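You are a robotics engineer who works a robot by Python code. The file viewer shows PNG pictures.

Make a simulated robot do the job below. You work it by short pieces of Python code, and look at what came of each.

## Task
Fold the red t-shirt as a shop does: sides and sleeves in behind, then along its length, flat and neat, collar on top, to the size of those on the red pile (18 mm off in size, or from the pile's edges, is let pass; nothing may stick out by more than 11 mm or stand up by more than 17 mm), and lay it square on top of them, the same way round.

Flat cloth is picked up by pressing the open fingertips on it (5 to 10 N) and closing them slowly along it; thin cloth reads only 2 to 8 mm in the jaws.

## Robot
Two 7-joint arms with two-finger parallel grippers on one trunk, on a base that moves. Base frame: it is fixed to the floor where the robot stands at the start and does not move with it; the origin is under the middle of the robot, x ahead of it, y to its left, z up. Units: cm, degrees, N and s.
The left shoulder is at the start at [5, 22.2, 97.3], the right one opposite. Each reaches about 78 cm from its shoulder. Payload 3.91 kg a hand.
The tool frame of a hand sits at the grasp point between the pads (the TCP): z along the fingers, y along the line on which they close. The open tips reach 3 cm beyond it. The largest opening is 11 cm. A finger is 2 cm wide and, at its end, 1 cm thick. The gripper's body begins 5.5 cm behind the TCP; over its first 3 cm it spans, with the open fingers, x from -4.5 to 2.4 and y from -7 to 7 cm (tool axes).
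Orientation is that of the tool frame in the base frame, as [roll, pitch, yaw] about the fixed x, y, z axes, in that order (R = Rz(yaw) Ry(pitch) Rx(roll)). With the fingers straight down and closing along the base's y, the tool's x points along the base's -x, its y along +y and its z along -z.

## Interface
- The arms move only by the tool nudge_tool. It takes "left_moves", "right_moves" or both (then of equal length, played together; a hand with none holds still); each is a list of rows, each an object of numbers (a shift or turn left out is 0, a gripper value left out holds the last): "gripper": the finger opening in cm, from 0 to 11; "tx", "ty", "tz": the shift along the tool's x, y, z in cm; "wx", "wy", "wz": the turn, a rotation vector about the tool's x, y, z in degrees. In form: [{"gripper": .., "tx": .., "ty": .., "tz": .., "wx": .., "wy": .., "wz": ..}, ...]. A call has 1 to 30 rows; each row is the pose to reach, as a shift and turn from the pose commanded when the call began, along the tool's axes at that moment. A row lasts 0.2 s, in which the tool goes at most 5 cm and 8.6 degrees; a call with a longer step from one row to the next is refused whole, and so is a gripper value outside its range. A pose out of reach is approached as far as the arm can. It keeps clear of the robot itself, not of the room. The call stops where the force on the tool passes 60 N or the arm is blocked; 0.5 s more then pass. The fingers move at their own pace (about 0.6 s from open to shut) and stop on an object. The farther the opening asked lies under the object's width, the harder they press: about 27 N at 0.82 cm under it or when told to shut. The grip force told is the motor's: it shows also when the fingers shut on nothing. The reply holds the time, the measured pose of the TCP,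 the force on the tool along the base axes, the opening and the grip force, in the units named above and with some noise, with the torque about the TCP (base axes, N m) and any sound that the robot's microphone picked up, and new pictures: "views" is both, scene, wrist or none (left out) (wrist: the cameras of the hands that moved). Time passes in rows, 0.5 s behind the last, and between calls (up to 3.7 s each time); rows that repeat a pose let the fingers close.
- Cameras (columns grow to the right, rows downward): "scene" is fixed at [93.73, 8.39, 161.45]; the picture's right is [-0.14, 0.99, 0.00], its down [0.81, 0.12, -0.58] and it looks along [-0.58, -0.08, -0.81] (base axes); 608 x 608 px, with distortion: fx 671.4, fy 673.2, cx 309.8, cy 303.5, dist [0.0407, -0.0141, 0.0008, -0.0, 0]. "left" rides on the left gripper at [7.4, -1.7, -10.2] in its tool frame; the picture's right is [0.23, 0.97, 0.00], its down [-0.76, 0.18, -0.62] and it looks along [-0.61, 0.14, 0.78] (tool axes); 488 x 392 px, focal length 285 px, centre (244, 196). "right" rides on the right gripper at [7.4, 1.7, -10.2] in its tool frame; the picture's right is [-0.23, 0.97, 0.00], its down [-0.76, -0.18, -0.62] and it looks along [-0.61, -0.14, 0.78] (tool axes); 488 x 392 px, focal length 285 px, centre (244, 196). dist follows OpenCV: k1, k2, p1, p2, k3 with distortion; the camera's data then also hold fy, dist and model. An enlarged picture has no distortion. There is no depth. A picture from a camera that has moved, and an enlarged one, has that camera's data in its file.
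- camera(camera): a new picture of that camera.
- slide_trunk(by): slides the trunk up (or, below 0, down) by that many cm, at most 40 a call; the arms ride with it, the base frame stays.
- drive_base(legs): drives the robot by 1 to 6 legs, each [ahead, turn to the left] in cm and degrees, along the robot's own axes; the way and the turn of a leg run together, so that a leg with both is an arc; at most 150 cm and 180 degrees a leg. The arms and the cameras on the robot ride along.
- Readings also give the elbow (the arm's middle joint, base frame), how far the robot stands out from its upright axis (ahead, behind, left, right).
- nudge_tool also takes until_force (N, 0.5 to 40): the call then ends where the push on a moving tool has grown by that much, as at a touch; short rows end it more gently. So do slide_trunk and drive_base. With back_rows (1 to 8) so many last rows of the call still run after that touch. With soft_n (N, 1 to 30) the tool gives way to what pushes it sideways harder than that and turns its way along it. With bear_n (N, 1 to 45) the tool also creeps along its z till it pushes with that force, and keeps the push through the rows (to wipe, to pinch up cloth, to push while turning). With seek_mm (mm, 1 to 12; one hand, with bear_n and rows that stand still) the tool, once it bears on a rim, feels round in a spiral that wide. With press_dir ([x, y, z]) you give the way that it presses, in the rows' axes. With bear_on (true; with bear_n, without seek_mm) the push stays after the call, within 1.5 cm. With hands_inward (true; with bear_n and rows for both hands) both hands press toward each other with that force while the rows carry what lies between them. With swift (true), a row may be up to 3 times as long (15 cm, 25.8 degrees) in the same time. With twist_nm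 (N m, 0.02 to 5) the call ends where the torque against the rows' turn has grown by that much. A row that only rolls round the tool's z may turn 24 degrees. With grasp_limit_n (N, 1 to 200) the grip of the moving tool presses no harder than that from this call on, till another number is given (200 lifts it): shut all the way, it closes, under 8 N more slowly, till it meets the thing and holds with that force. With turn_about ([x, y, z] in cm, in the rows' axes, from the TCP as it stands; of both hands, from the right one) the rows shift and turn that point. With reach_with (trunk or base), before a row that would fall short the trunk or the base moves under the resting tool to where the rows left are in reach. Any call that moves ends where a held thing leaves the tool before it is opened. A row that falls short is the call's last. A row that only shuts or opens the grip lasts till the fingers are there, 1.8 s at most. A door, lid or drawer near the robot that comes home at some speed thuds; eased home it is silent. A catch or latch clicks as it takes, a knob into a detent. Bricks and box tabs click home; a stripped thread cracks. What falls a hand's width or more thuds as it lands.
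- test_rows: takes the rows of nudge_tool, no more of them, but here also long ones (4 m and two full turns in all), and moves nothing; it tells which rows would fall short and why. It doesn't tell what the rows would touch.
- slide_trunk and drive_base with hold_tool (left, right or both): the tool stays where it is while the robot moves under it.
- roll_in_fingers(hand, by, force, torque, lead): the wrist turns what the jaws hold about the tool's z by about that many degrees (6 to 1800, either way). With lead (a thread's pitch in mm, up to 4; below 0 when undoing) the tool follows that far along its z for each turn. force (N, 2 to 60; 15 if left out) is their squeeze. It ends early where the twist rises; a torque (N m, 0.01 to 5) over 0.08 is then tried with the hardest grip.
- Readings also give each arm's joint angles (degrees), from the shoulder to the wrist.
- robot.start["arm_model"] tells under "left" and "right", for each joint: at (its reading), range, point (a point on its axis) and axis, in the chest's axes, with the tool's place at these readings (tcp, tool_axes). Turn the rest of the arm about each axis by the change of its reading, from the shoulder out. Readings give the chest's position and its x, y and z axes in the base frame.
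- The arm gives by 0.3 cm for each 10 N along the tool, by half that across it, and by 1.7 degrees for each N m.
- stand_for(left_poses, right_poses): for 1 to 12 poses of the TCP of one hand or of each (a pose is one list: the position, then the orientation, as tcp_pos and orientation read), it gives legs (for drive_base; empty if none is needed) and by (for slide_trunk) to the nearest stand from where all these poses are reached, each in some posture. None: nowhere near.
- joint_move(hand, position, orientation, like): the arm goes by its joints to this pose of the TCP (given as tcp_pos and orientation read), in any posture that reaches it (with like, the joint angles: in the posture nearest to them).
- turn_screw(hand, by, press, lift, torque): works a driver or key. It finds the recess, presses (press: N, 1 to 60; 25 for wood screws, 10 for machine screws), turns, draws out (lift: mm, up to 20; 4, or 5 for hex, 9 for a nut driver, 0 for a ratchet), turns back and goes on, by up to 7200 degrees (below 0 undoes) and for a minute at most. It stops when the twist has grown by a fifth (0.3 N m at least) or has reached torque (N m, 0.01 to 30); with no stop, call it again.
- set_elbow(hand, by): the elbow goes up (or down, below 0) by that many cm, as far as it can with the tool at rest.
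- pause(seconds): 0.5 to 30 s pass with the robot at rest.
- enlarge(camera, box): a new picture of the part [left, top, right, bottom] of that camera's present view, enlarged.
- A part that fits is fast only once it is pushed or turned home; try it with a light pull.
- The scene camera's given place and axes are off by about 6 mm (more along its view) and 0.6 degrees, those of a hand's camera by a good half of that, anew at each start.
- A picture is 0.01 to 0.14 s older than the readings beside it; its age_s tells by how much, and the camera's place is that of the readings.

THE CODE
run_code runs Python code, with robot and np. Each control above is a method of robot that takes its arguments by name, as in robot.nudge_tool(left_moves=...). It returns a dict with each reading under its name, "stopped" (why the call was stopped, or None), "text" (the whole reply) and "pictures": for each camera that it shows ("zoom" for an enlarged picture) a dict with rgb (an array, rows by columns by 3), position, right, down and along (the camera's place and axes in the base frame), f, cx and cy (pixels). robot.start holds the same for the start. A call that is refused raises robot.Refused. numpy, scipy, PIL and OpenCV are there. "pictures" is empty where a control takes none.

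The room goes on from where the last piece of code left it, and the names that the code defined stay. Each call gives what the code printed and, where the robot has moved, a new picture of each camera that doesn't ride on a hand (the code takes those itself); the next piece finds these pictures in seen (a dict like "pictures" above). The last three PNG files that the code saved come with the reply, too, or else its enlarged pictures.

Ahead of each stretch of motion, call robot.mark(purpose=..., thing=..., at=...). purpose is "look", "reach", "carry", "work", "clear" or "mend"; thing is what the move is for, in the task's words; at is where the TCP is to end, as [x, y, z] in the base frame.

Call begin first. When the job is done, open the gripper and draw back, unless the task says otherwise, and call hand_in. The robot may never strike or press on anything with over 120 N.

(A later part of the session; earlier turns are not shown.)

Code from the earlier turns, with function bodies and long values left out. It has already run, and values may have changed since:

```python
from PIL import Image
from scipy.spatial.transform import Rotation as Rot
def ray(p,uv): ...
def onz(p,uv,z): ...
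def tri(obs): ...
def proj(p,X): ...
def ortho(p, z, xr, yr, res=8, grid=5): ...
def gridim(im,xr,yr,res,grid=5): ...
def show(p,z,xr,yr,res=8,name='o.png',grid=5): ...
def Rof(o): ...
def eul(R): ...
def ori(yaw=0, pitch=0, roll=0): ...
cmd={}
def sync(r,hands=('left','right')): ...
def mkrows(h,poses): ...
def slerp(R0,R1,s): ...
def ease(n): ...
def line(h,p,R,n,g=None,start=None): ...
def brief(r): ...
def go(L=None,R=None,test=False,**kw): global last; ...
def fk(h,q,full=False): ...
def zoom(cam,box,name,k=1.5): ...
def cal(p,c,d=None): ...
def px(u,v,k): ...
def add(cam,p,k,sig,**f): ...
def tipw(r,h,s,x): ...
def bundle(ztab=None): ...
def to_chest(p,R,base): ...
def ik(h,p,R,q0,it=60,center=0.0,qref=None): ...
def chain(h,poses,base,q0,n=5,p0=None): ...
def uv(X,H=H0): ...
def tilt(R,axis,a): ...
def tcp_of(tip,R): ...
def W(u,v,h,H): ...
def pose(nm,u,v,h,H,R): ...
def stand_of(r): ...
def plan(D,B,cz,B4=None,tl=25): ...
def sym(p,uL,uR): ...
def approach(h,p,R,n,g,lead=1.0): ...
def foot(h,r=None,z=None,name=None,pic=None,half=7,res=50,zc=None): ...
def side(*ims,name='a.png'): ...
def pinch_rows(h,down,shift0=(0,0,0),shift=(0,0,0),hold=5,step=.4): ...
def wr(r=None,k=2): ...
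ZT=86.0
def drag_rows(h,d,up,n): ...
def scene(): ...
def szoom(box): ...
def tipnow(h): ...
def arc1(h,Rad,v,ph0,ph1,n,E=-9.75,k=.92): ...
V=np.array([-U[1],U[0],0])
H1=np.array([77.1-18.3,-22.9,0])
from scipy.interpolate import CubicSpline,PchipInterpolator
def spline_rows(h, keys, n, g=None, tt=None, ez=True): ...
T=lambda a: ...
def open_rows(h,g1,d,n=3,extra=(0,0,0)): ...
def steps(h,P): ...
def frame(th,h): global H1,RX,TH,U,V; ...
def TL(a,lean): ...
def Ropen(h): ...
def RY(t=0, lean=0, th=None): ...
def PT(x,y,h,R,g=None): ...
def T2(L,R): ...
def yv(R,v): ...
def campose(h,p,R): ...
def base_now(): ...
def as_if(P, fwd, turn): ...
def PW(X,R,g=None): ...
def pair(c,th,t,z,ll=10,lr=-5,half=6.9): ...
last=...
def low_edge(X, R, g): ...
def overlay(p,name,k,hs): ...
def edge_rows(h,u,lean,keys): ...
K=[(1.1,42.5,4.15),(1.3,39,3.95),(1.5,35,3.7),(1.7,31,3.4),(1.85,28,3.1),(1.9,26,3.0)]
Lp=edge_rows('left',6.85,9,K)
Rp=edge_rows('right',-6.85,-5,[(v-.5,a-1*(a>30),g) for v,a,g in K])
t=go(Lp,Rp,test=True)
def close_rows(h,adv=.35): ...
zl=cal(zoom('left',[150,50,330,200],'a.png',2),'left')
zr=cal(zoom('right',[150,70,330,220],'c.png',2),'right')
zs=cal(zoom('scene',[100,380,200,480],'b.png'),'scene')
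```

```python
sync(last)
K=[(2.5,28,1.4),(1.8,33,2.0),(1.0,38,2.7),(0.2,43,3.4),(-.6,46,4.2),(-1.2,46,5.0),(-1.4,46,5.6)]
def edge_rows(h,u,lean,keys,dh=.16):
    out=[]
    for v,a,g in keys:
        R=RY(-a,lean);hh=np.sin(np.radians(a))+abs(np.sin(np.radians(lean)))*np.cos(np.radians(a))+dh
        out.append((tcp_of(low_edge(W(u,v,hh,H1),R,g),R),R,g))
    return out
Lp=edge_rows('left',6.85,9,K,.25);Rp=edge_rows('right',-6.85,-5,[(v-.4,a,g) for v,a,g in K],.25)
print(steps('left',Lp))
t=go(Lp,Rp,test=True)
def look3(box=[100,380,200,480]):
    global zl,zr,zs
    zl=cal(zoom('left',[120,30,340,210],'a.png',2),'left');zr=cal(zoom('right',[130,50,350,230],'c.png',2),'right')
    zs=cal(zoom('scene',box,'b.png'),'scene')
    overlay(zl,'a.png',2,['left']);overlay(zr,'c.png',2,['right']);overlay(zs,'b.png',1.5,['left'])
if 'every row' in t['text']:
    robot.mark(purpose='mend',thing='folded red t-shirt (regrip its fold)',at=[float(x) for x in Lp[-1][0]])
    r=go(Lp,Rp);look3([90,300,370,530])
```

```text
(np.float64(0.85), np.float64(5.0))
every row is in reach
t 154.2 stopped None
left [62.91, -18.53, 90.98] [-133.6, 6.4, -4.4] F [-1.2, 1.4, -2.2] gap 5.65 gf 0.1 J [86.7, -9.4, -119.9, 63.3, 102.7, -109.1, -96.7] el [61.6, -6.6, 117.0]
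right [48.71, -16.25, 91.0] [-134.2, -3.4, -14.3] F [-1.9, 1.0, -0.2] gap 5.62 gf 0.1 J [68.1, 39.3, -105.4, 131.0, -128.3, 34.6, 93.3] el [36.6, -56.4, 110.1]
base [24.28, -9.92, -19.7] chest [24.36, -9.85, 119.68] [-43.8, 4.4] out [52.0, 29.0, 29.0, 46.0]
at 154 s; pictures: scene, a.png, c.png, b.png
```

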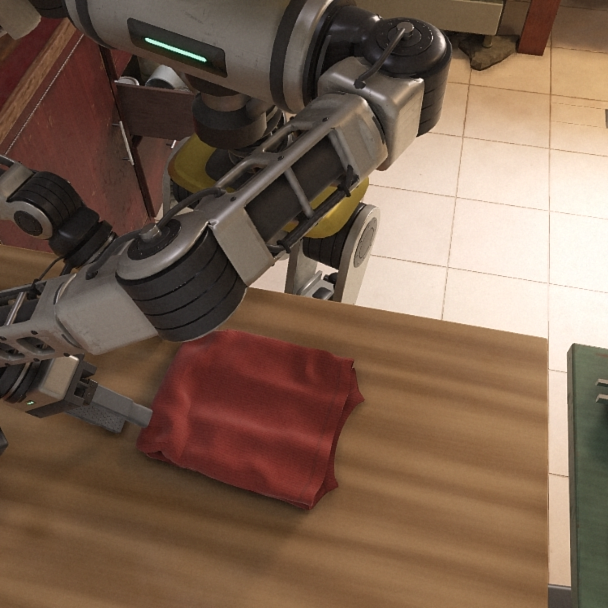

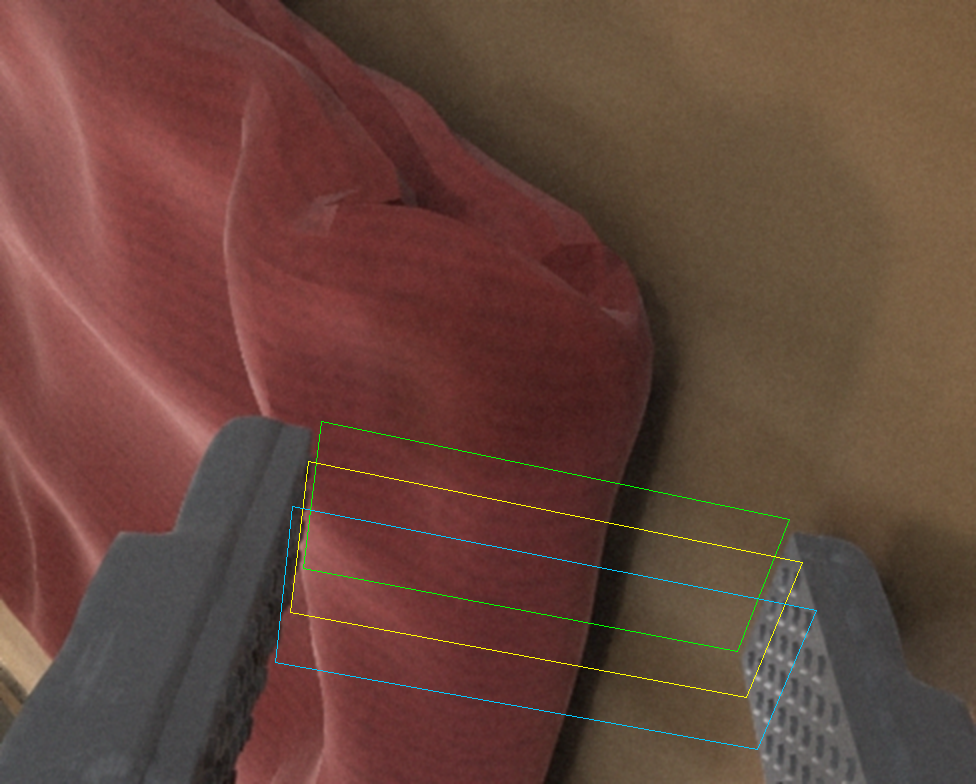

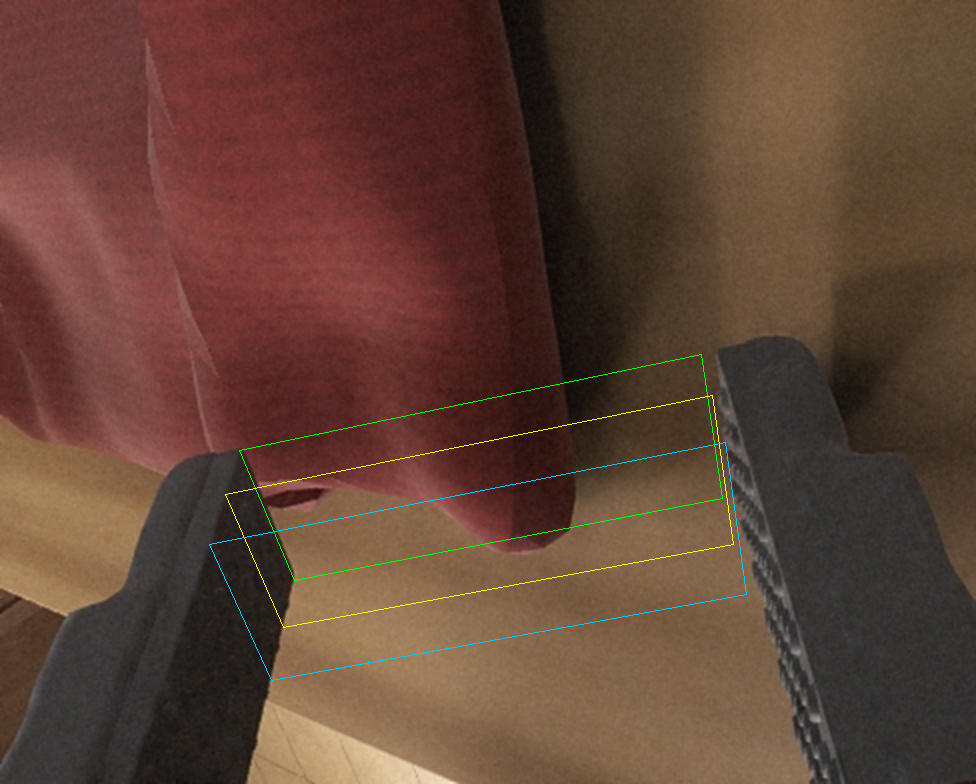

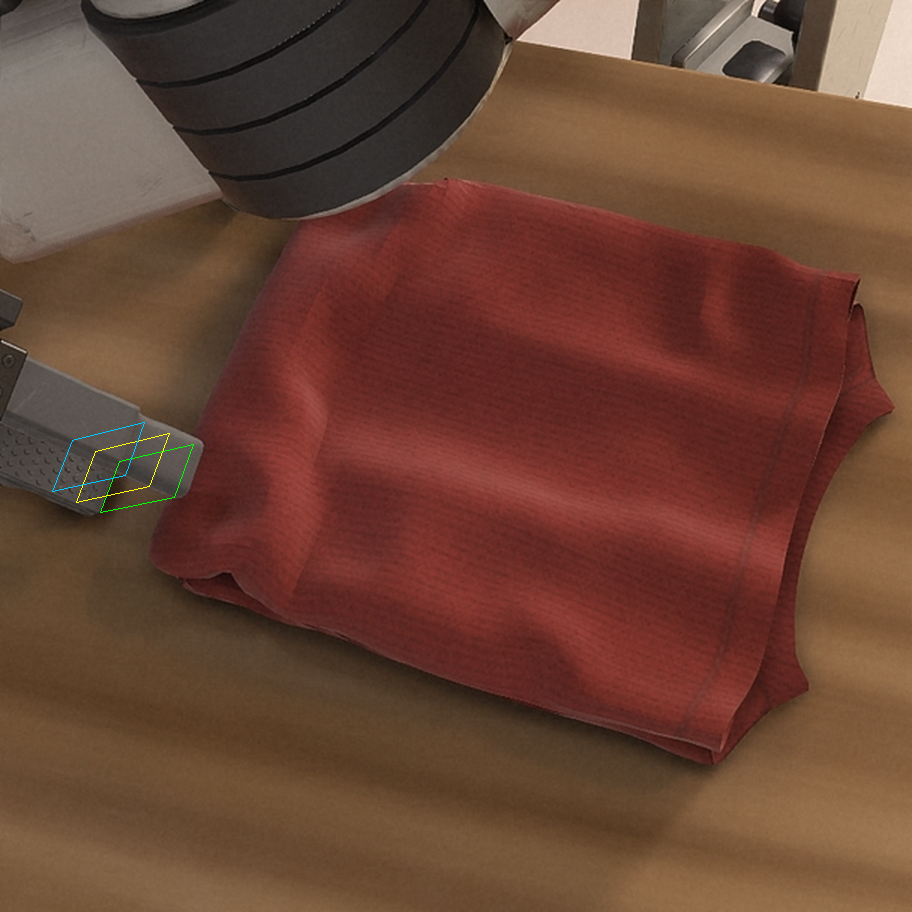

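```python
def rep(n,obs):
    X,e=tri(obs);print(n,'u,v',uv(X,H1).round(1),'h',round(X[2]-ZT,1),e)
rep('apex',[(zl,px(628,322,2)),(zs,px(153,558,1.5))])
rep('kink',[(zl,px(400,202,2)),(zs,px(230,573,1.5))])
rep('hump end',[(zl,px(258,82,2)),(zs,px(288,612,1.5))])
for n,q,hh in(('neckF',(807,688),.5),('neckN',(893,409),.5),('shF',(714,765),.7),('hemF',(722,750),1.6),('hemN',(860,275),1.8),('hemMid',(797,490),2.2),('crest u=6',(283,545),3.2),('crest u=2',(326,420),3.2),('crest u=-5',(400,265),3.2),('nose u=6',(185,470),2),('nose u=0',(245,330),2),('bottom corner',(185,588),.7)):
    print(n,uv(onz(zs,px(*q,1.5),ZT+hh),H1).round(1))
pl=robot.camera(camera='left')['pictures']['left'];Image.fromarray(pl['rgb'][:280]).resize((1464,840),Image.LANCZOS).save('a.png')
z2=cal(zoom('scene',[125,400,225,500],'b.png'),'scene');z3=cal(zoom('left',[60,0,280,150],'c.png',2),'left')
```

```text
apex u,v [8.9 1.5] h 1.2 [0.01, 0.01]
kink u,v [8.9 4.8] h 2.2 [0.03, 0.03]
hump end u,v [9.5 7.4] h 2.6 [0.16, 0.16]
neckF [ 5.6 25.2]
neckN [-5.8 25. ]
shF [ 9.3 23. ]
hemF [ 9.  23.2]
hemN [-10.3  22.3]
hemMid [-0.7 22.8]
crest u=6 [7.7 6.4]
crest u=2 [2.7 5.8]
crest u=-5 [-4.2  5.7]
nose u=6 [5.8 1.4]
nose u=0 [-0.2  0.9]
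bottom corner [9.5 3. ]
at 154 s; pictures: a.png, b.png, c.png
```

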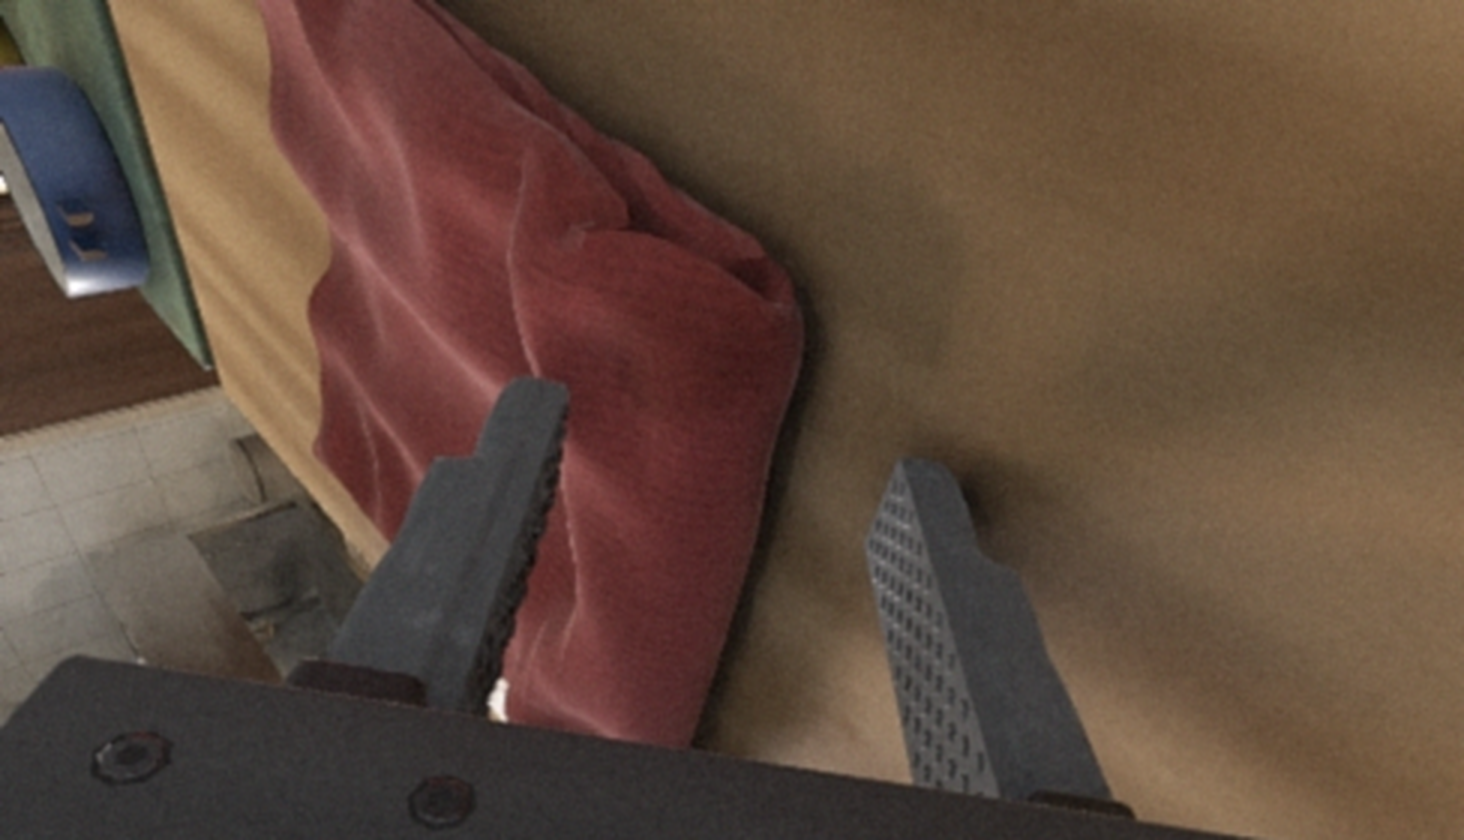

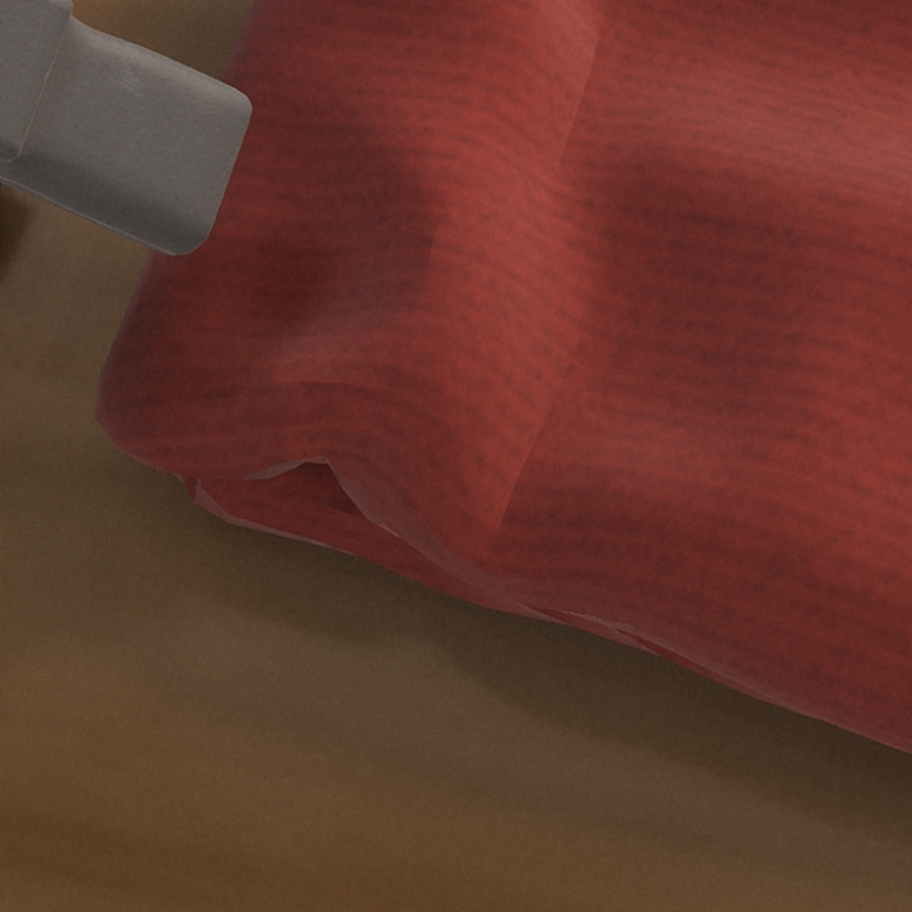

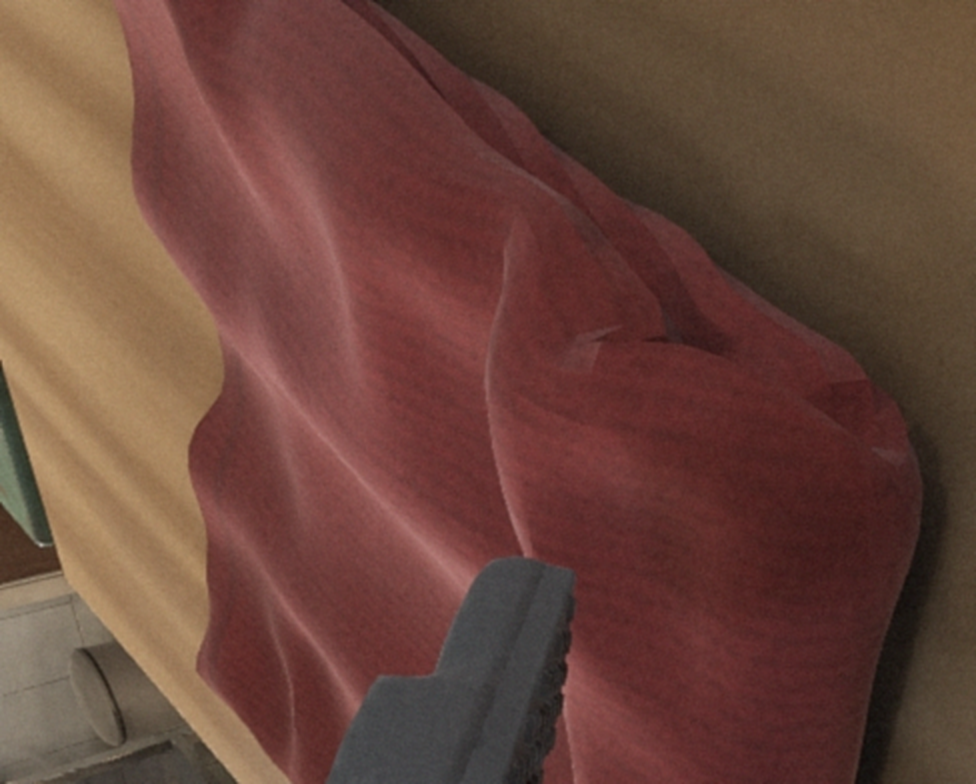

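```python
sync(last)
K=[(-.8,46,5.6),(.1,46,5.6),(1.0,46,5.6),(1.7,46,5.6),(2.1,46,5.2),(2.2,46,4.5),(2.2,46,3.8),(2.2,46,3.3),(2.2,46,2.9)]
Lp=edge_rows('left',6.85,9,K,.08);Rp=edge_rows('right',-6.85,-5,[(v-.1,a,g) for v,a,g in K],.08)
t=go(Lp,Rp,test=True)
if 'every row' in t['text']:
    robot.mark(purpose='mend',thing='folded red t-shirt (regrip its fold)',at=[float(x) for x in Lp[-1][0]])
    r=go(Lp,Rp);look3([90,300,370,530])
    for n,q,hh in(('neckF',(807,688),.5),): pass
```

```text
every row is in reach
t 156.4 stopped None
left [63.39, -15.88, 90.04] [-133.7, 6.1, -4.4] F [0.8, -0.3, -1.6] gap 2.83 gf 1.0 J [87.1, -4.6, -121.0, 69.7, 101.6, -106.8, -94.8] el [62.9, -4.5, 117.1]
right [49.19, -13.32, 89.94] [-133.9, -3.3, -14.3] F [-0.7, 1.4, 2.6] gap 2.83 gf 0.1 J [65.1, 32.9, -104.5, 127.7, -133.3, 36.5, 98.2] el [38.6, -54.1, 108.2]
base [24.28, -9.91, -19.7] chest [24.36, -9.86, 119.64] [-43.8, 4.4] out [51.0, 29.0, 29.0, 43.0]
at 156 s; pictures: scene, a.png, c.png, b.png
```

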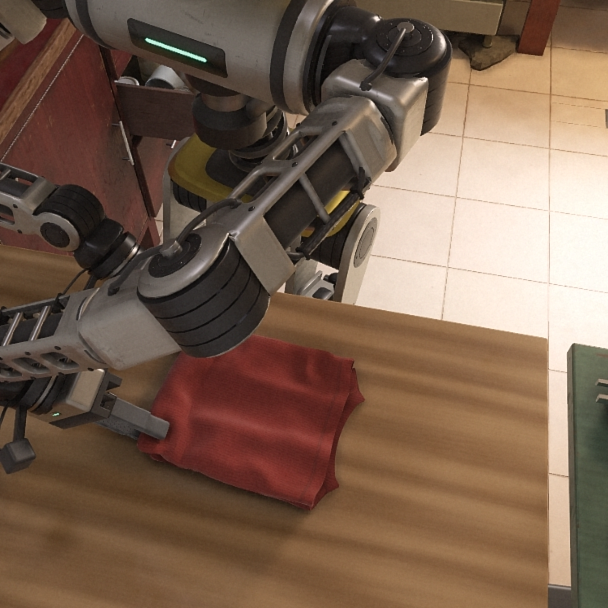

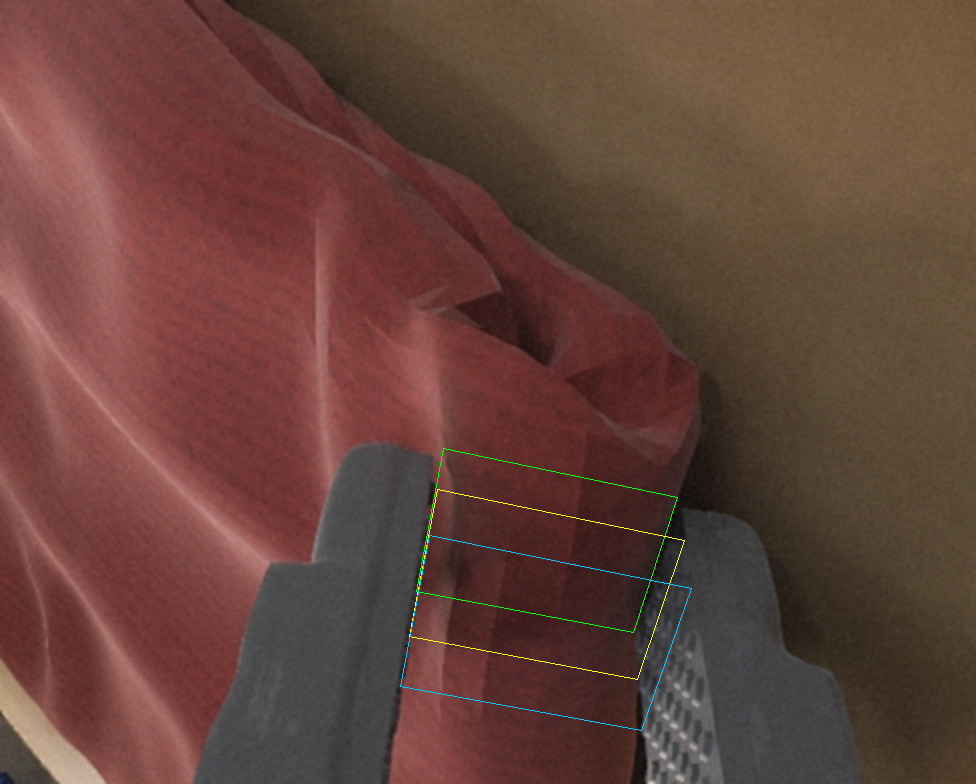

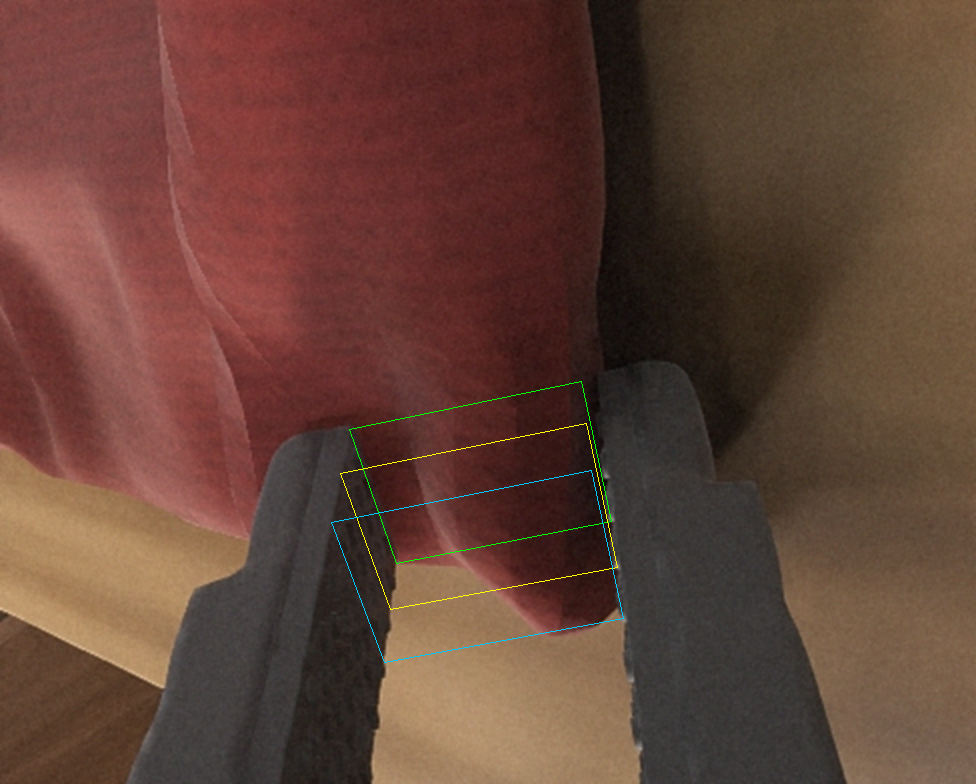

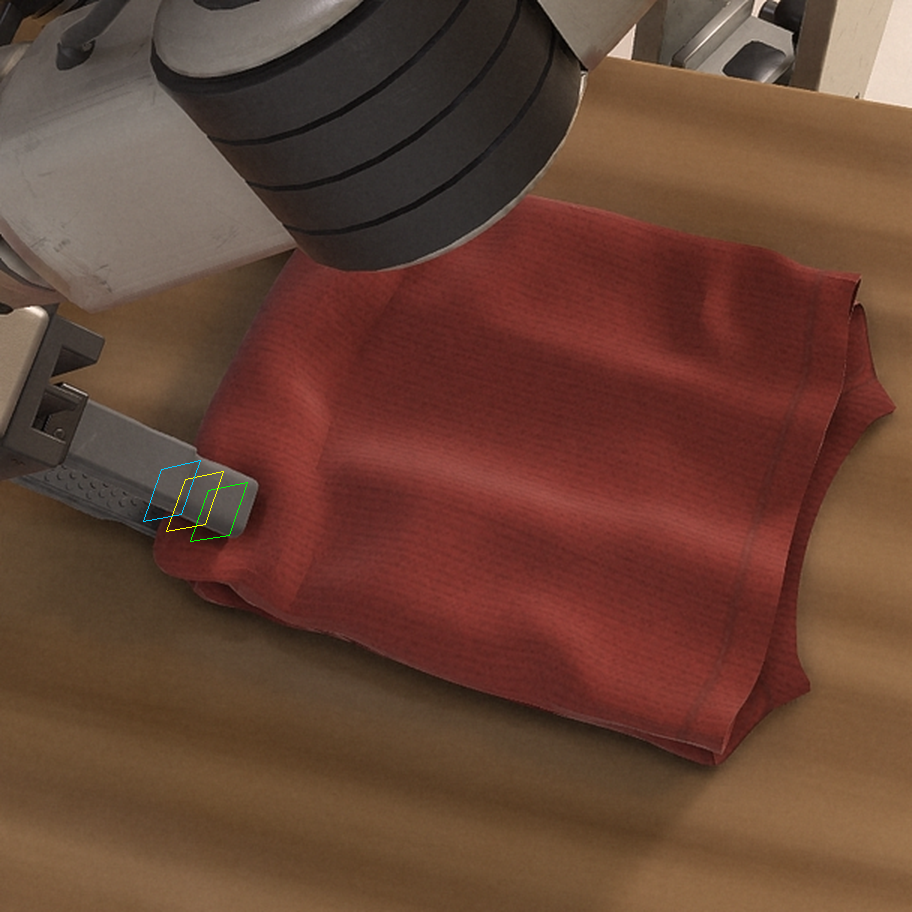

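```python
import inspect
look3([120,380,240,500]);brief(last)
```

```text
t 156.4 stopped None
left [63.39, -15.88, 90.04] [-133.7, 6.1, -4.4] F [0.8, -0.3, -1.6] gap 2.83 gf 1.0 J [87.1, -4.6, -121.0, 69.7, 101.6, -106.8, -94.8] el [62.9, -4.5, 117.1]
right [49.19, -13.32, 89.94] [-133.9, -3.3, -14.3] F [-0.7, 1.4, 2.6] gap 2.83 gf 0.1 J [65.1, 32.9, -104.5, 127.7, -133.3, 36.5, 98.2] el [38.6, -54.1, 108.2]
base [24.28, -9.91, -19.7] chest [24.36, -9.86, 119.64] [-43.8, 4.4] out [51.0, 29.0, 29.0, 43.0]
at 156 s; pictures: a.png, c.png, b.png
```

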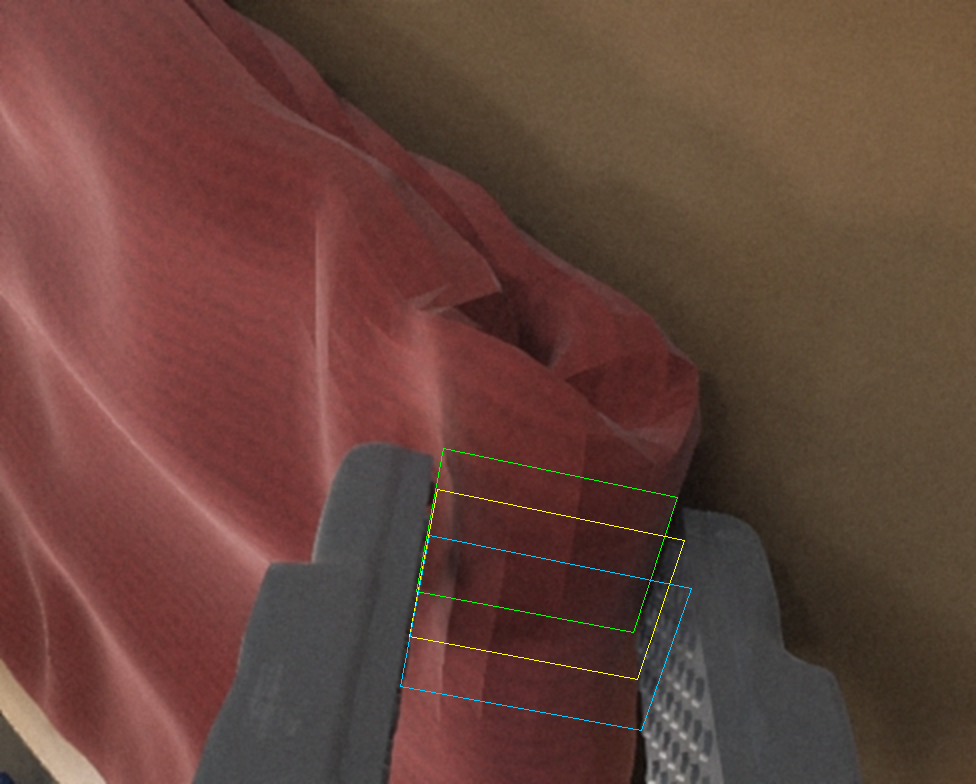

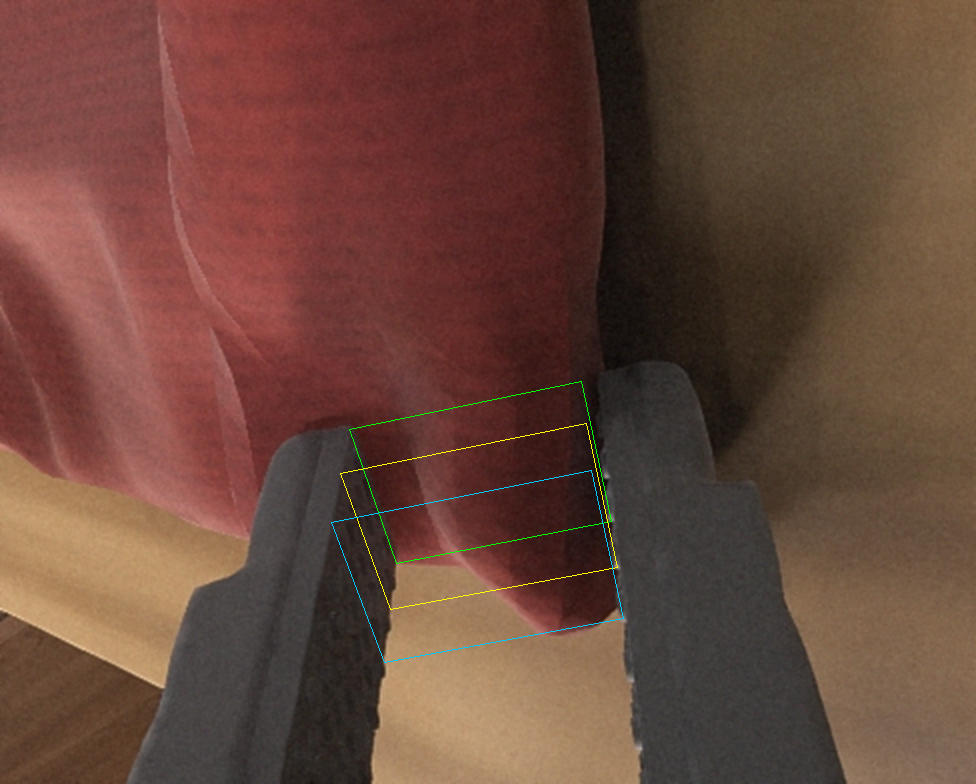

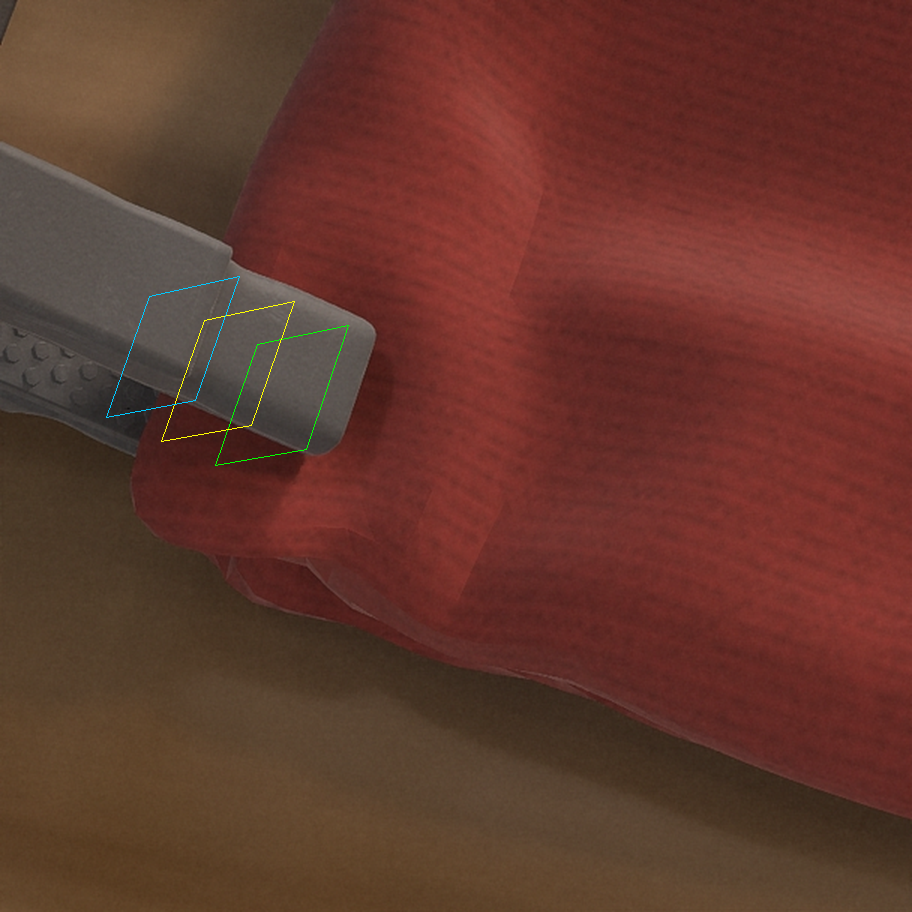

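```python
sync(last)
robot.mark(purpose='reach',thing='red t-shirt',at=[float(x) for x in (cmd['left'][0]+cmd['left'][1].apply([0,0,.5])).round(1)])
r=go(close_rows('left',.5),close_rows('right',.6))
look3([120,380,240,500])
```

```text
t 157.8 stopped stopped in row 5 (right hand): the held thing left the tool; the commanded pose is now the measured one
left [63.35, -15.51, 89.71] [-133.6, 6.0, -4.5] F [0.2, -0.3, -0.5] gap 0.99 gf 4.0 J [86.8, -4.0, -121.2, 70.5, 101.2, -106.4, -94.4] el [63.0, -4.2, 117.0]
right [49.34, -12.89, 89.57] [-134.0, -3.2, -14.2] F [-2.2, 0.5, 1.6] gap 0.79 gf 9.1 J [64.3, 31.9, -104.4, 126.7, -133.7, 36.6, 98.3] el [38.9, -53.7, 107.8]
base [24.28, -9.91, -19.7] chest [24.35, -9.86, 119.64] [-43.8, 4.4] out [51.0, 29.0, 29.0, 43.0]
at 158 s; pictures: scene, a.png, c.png, b.png
```

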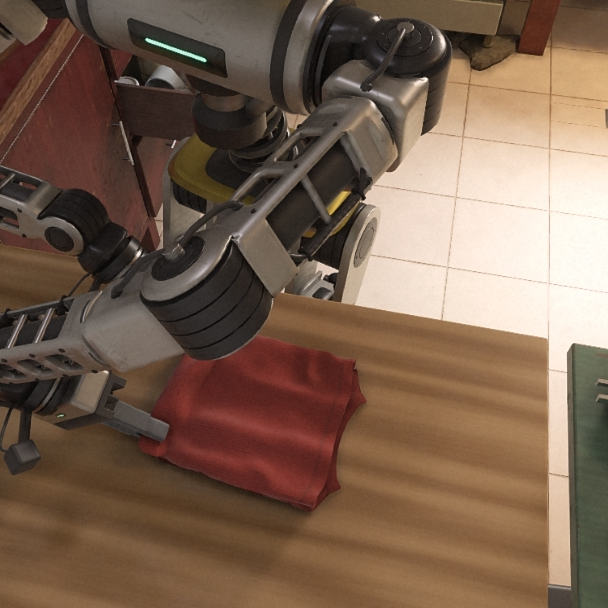

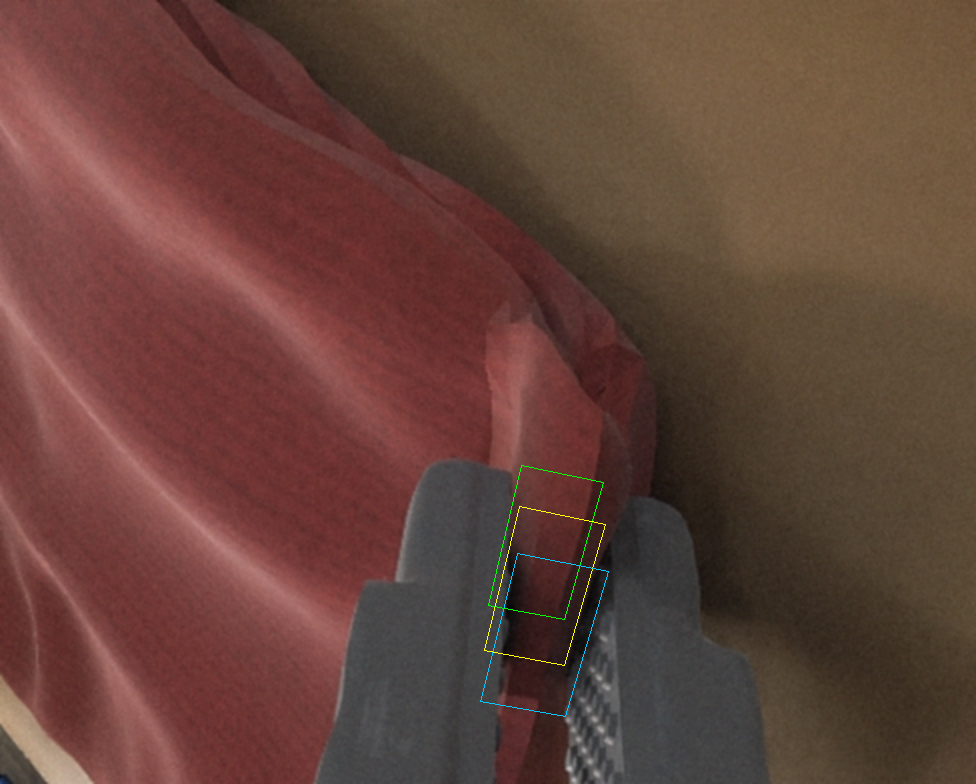

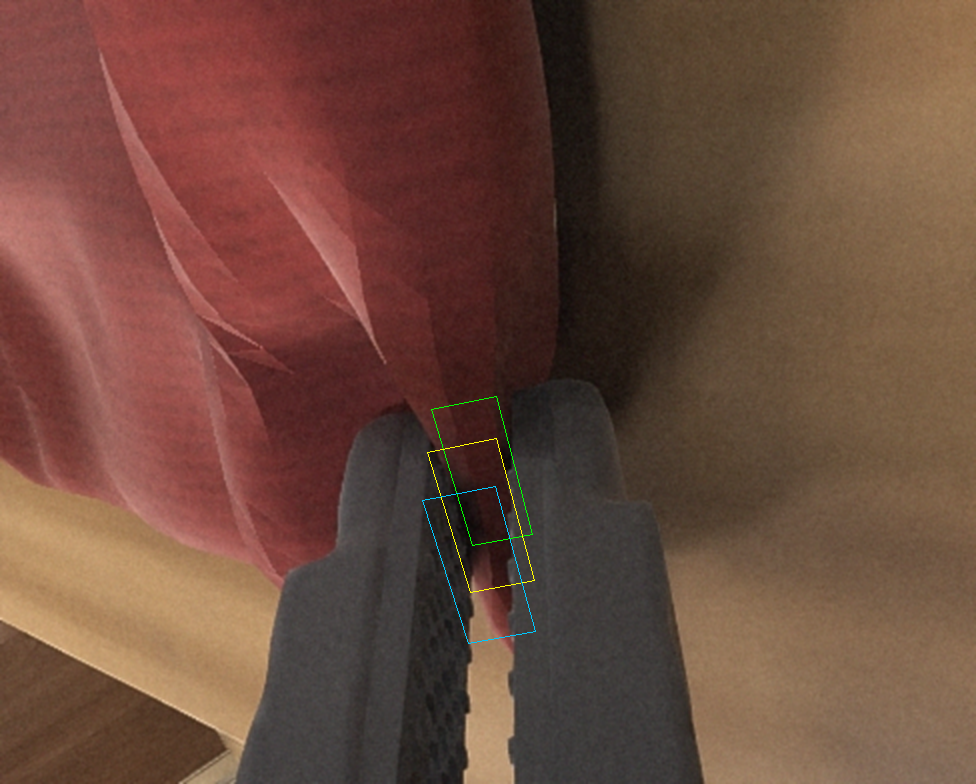

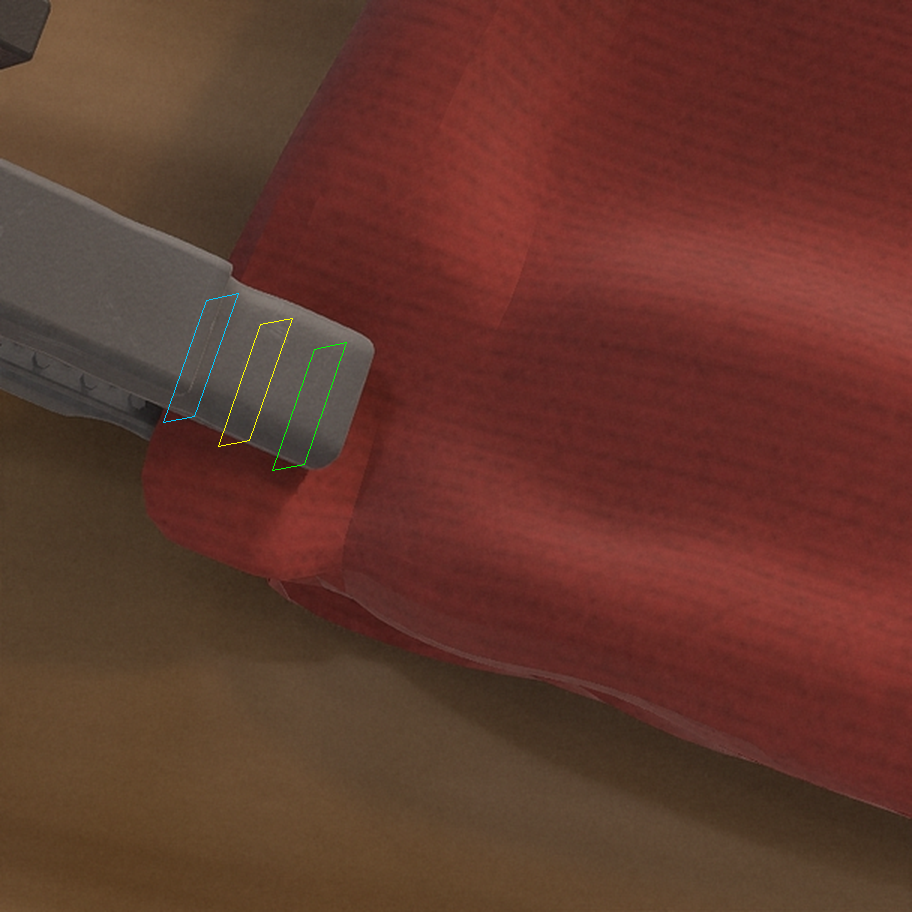

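```python
sync(last)
r=go([cmd['left']+(0,)]*2,[cmd['right']+(0,)]*2)
look3([120,380,240,500])
```

```text
t 163.2 stopped None
left [63.34, -15.51, 89.73] [-133.6, 6.0, -4.4] F [0.2, -0.1, -0.5] gap 0.76 gf 20.7 J [86.8, -4.1, -121.2, 70.5, 101.3, -106.5, -94.4] el [63.0, -4.2, 117.0]
right [49.34, -12.9, 89.58] [-134.0, -3.2, -14.2] F [-2.2, 0.5, 1.5] gap 0.79 gf 9.0 J [64.3, 31.9, -104.4, 126.7, -133.7, 36.6, 98.3] el [38.8, -53.7, 107.8]
base [24.28, -9.91, -19.7] chest [24.35, -9.86, 119.64] [-43.8, 4.4] out [51.0, 29.0, 29.0, 43.0]
at 163 s; pictures: scene, a.png, c.png, b.png
```

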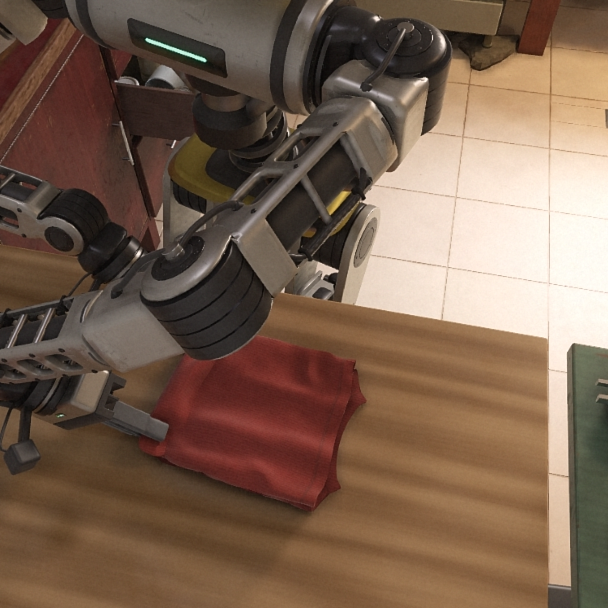

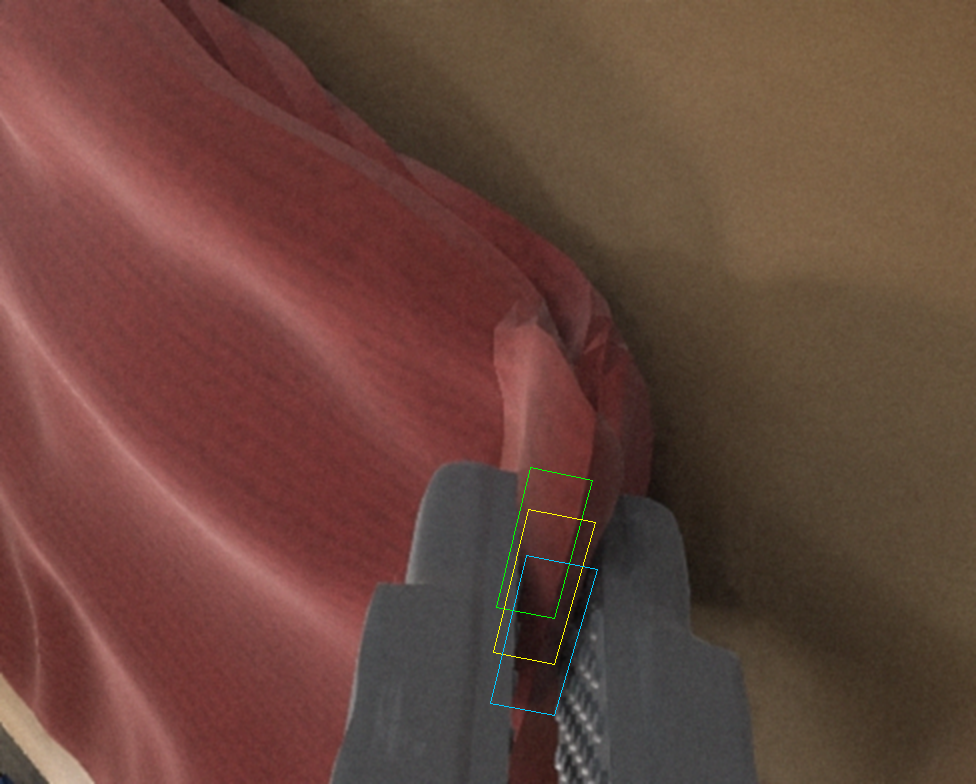

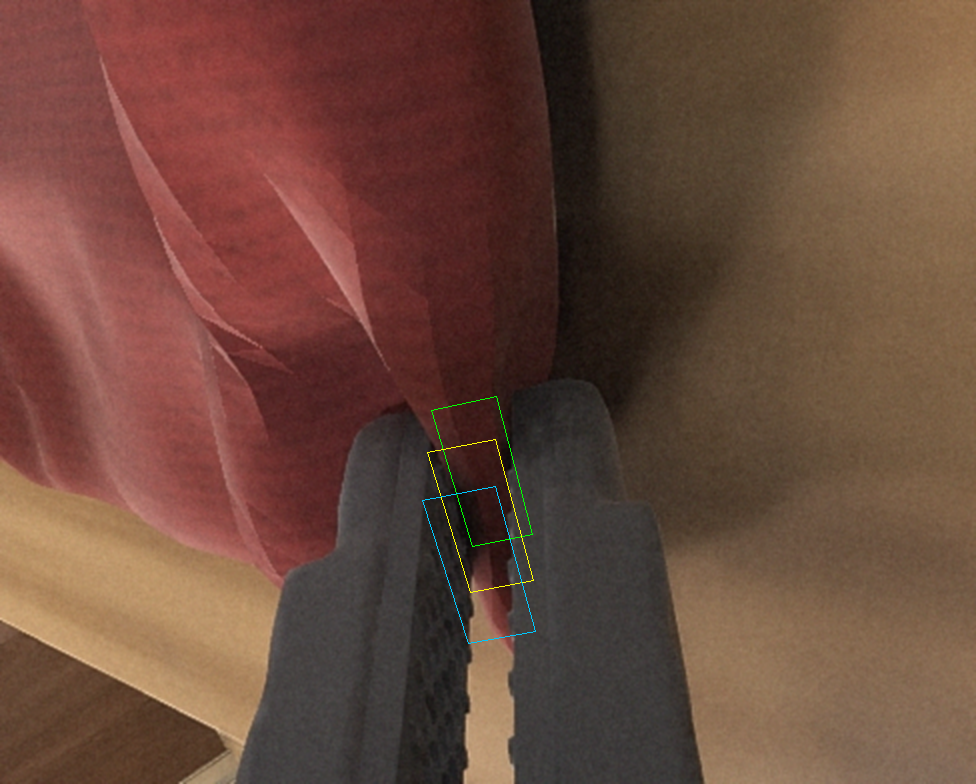

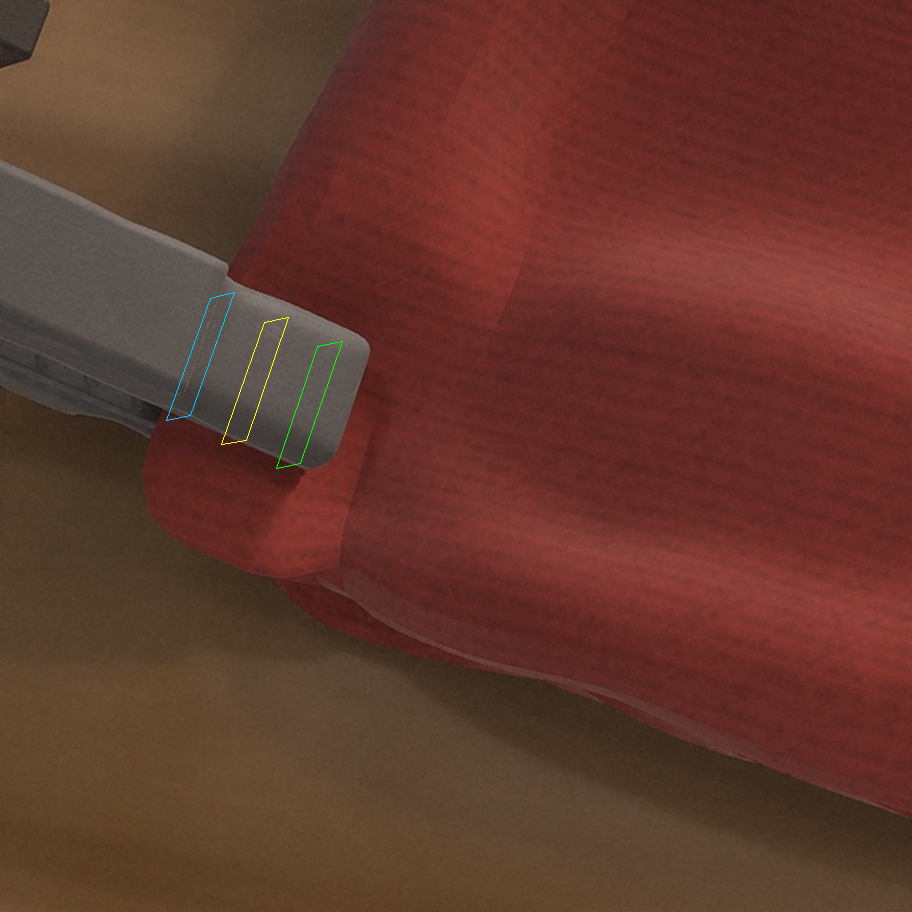

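```python
sync(last)
tl,tr=tipnow('left'),tipnow('right');print(tl,tr,np.linalg.norm(tl-tr),uv(tl,H1),uv(tr,H1))
HALF=np.linalg.norm((tl-tr)[:2])/2
c0=(tl+tr)/2;th0=np.degrees(np.arctan2(*(tl-tr)[[1,0]]));print(c0,th0,HALF)
def pair_rows(keys,n,tt=None,g=0,ez=True,blend=.3,half=None):
    # keys: rows of (x,y,z,theta,tilt,leanL,leanR); the first is the present state
    K=np.array(keys,float);tt=np.linspace(0,1,len(K)) if tt is None else np.array(tt)
    sp=PchipInterpolator(tt,K);hf=HALF if half is None else half
    f=lambda k:pair(k[:2],k[3],k[4],k[2],k[5],k[6],hf)
    a0=f(K[0]);off=[(cmd[h][0]-a0[i][0],(cmd[h][1]*a0[i][1].inv()).as_rotvec()) for i,h in enumerate(('left','right'))]
    out=([],[])
    for s in (ease(n) if ez else np.arange(1,n+1)/n):
        a=f(sp(s));w=max(0,1-s/blend)
        for i in (0,1): out[i].append((a[i][0]+off[i][0]*w,Rot.from_rotvec(off[i][1]*w)*a[i][1],g))
    return out
V3=np.r_[V[:2],0]
K=[(*c0,th0,-46,9,-5),(*(c0+0.3*V3+[0,0,3]),th0,-44,9,-5),(*(c0+2.5*V3+[0,0,12]),th0+1,-25,9,-5),(59,-11,ZT+22,-5,-8,10,-5),(60,-12.5,ZT+28,0,0,10,-5)]
Lr,Rr=pair_rows(K,20,tt=[0,.15,.48,.8,1])
print(steps('left',Lr),steps('right',Rr));T2(Lr,Rr)
print(ease(20))
```

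```text
[ 63.29105603 -13.32729651  87.67247479] [ 49.98215428 -10.83645489  87.4992743 ] 13.54109138971497 [6.74231979 3.58689322] [-6.79764351  3.56340734]
[ 56.63660516 -12.0818757   87.58587455] -10.600617099994444 6.7699918318440915
(np.float64(2.02), np.float64(4.3)) (np.float64(2.01), np.float64(4.3))
    every row is in reach
[0.02807791 0.06223587 0.10224837 0.14774575 0.1982233  0.25305369
 0.31150238 0.37274575 0.43589138 0.5        0.56410862 0.62725425
 0.68849762 0.74694631 0.8017767  0.85225425 0.89775163 0.93776413
 0.97192209 1.        ]
at 163 s; pictures: scene
```

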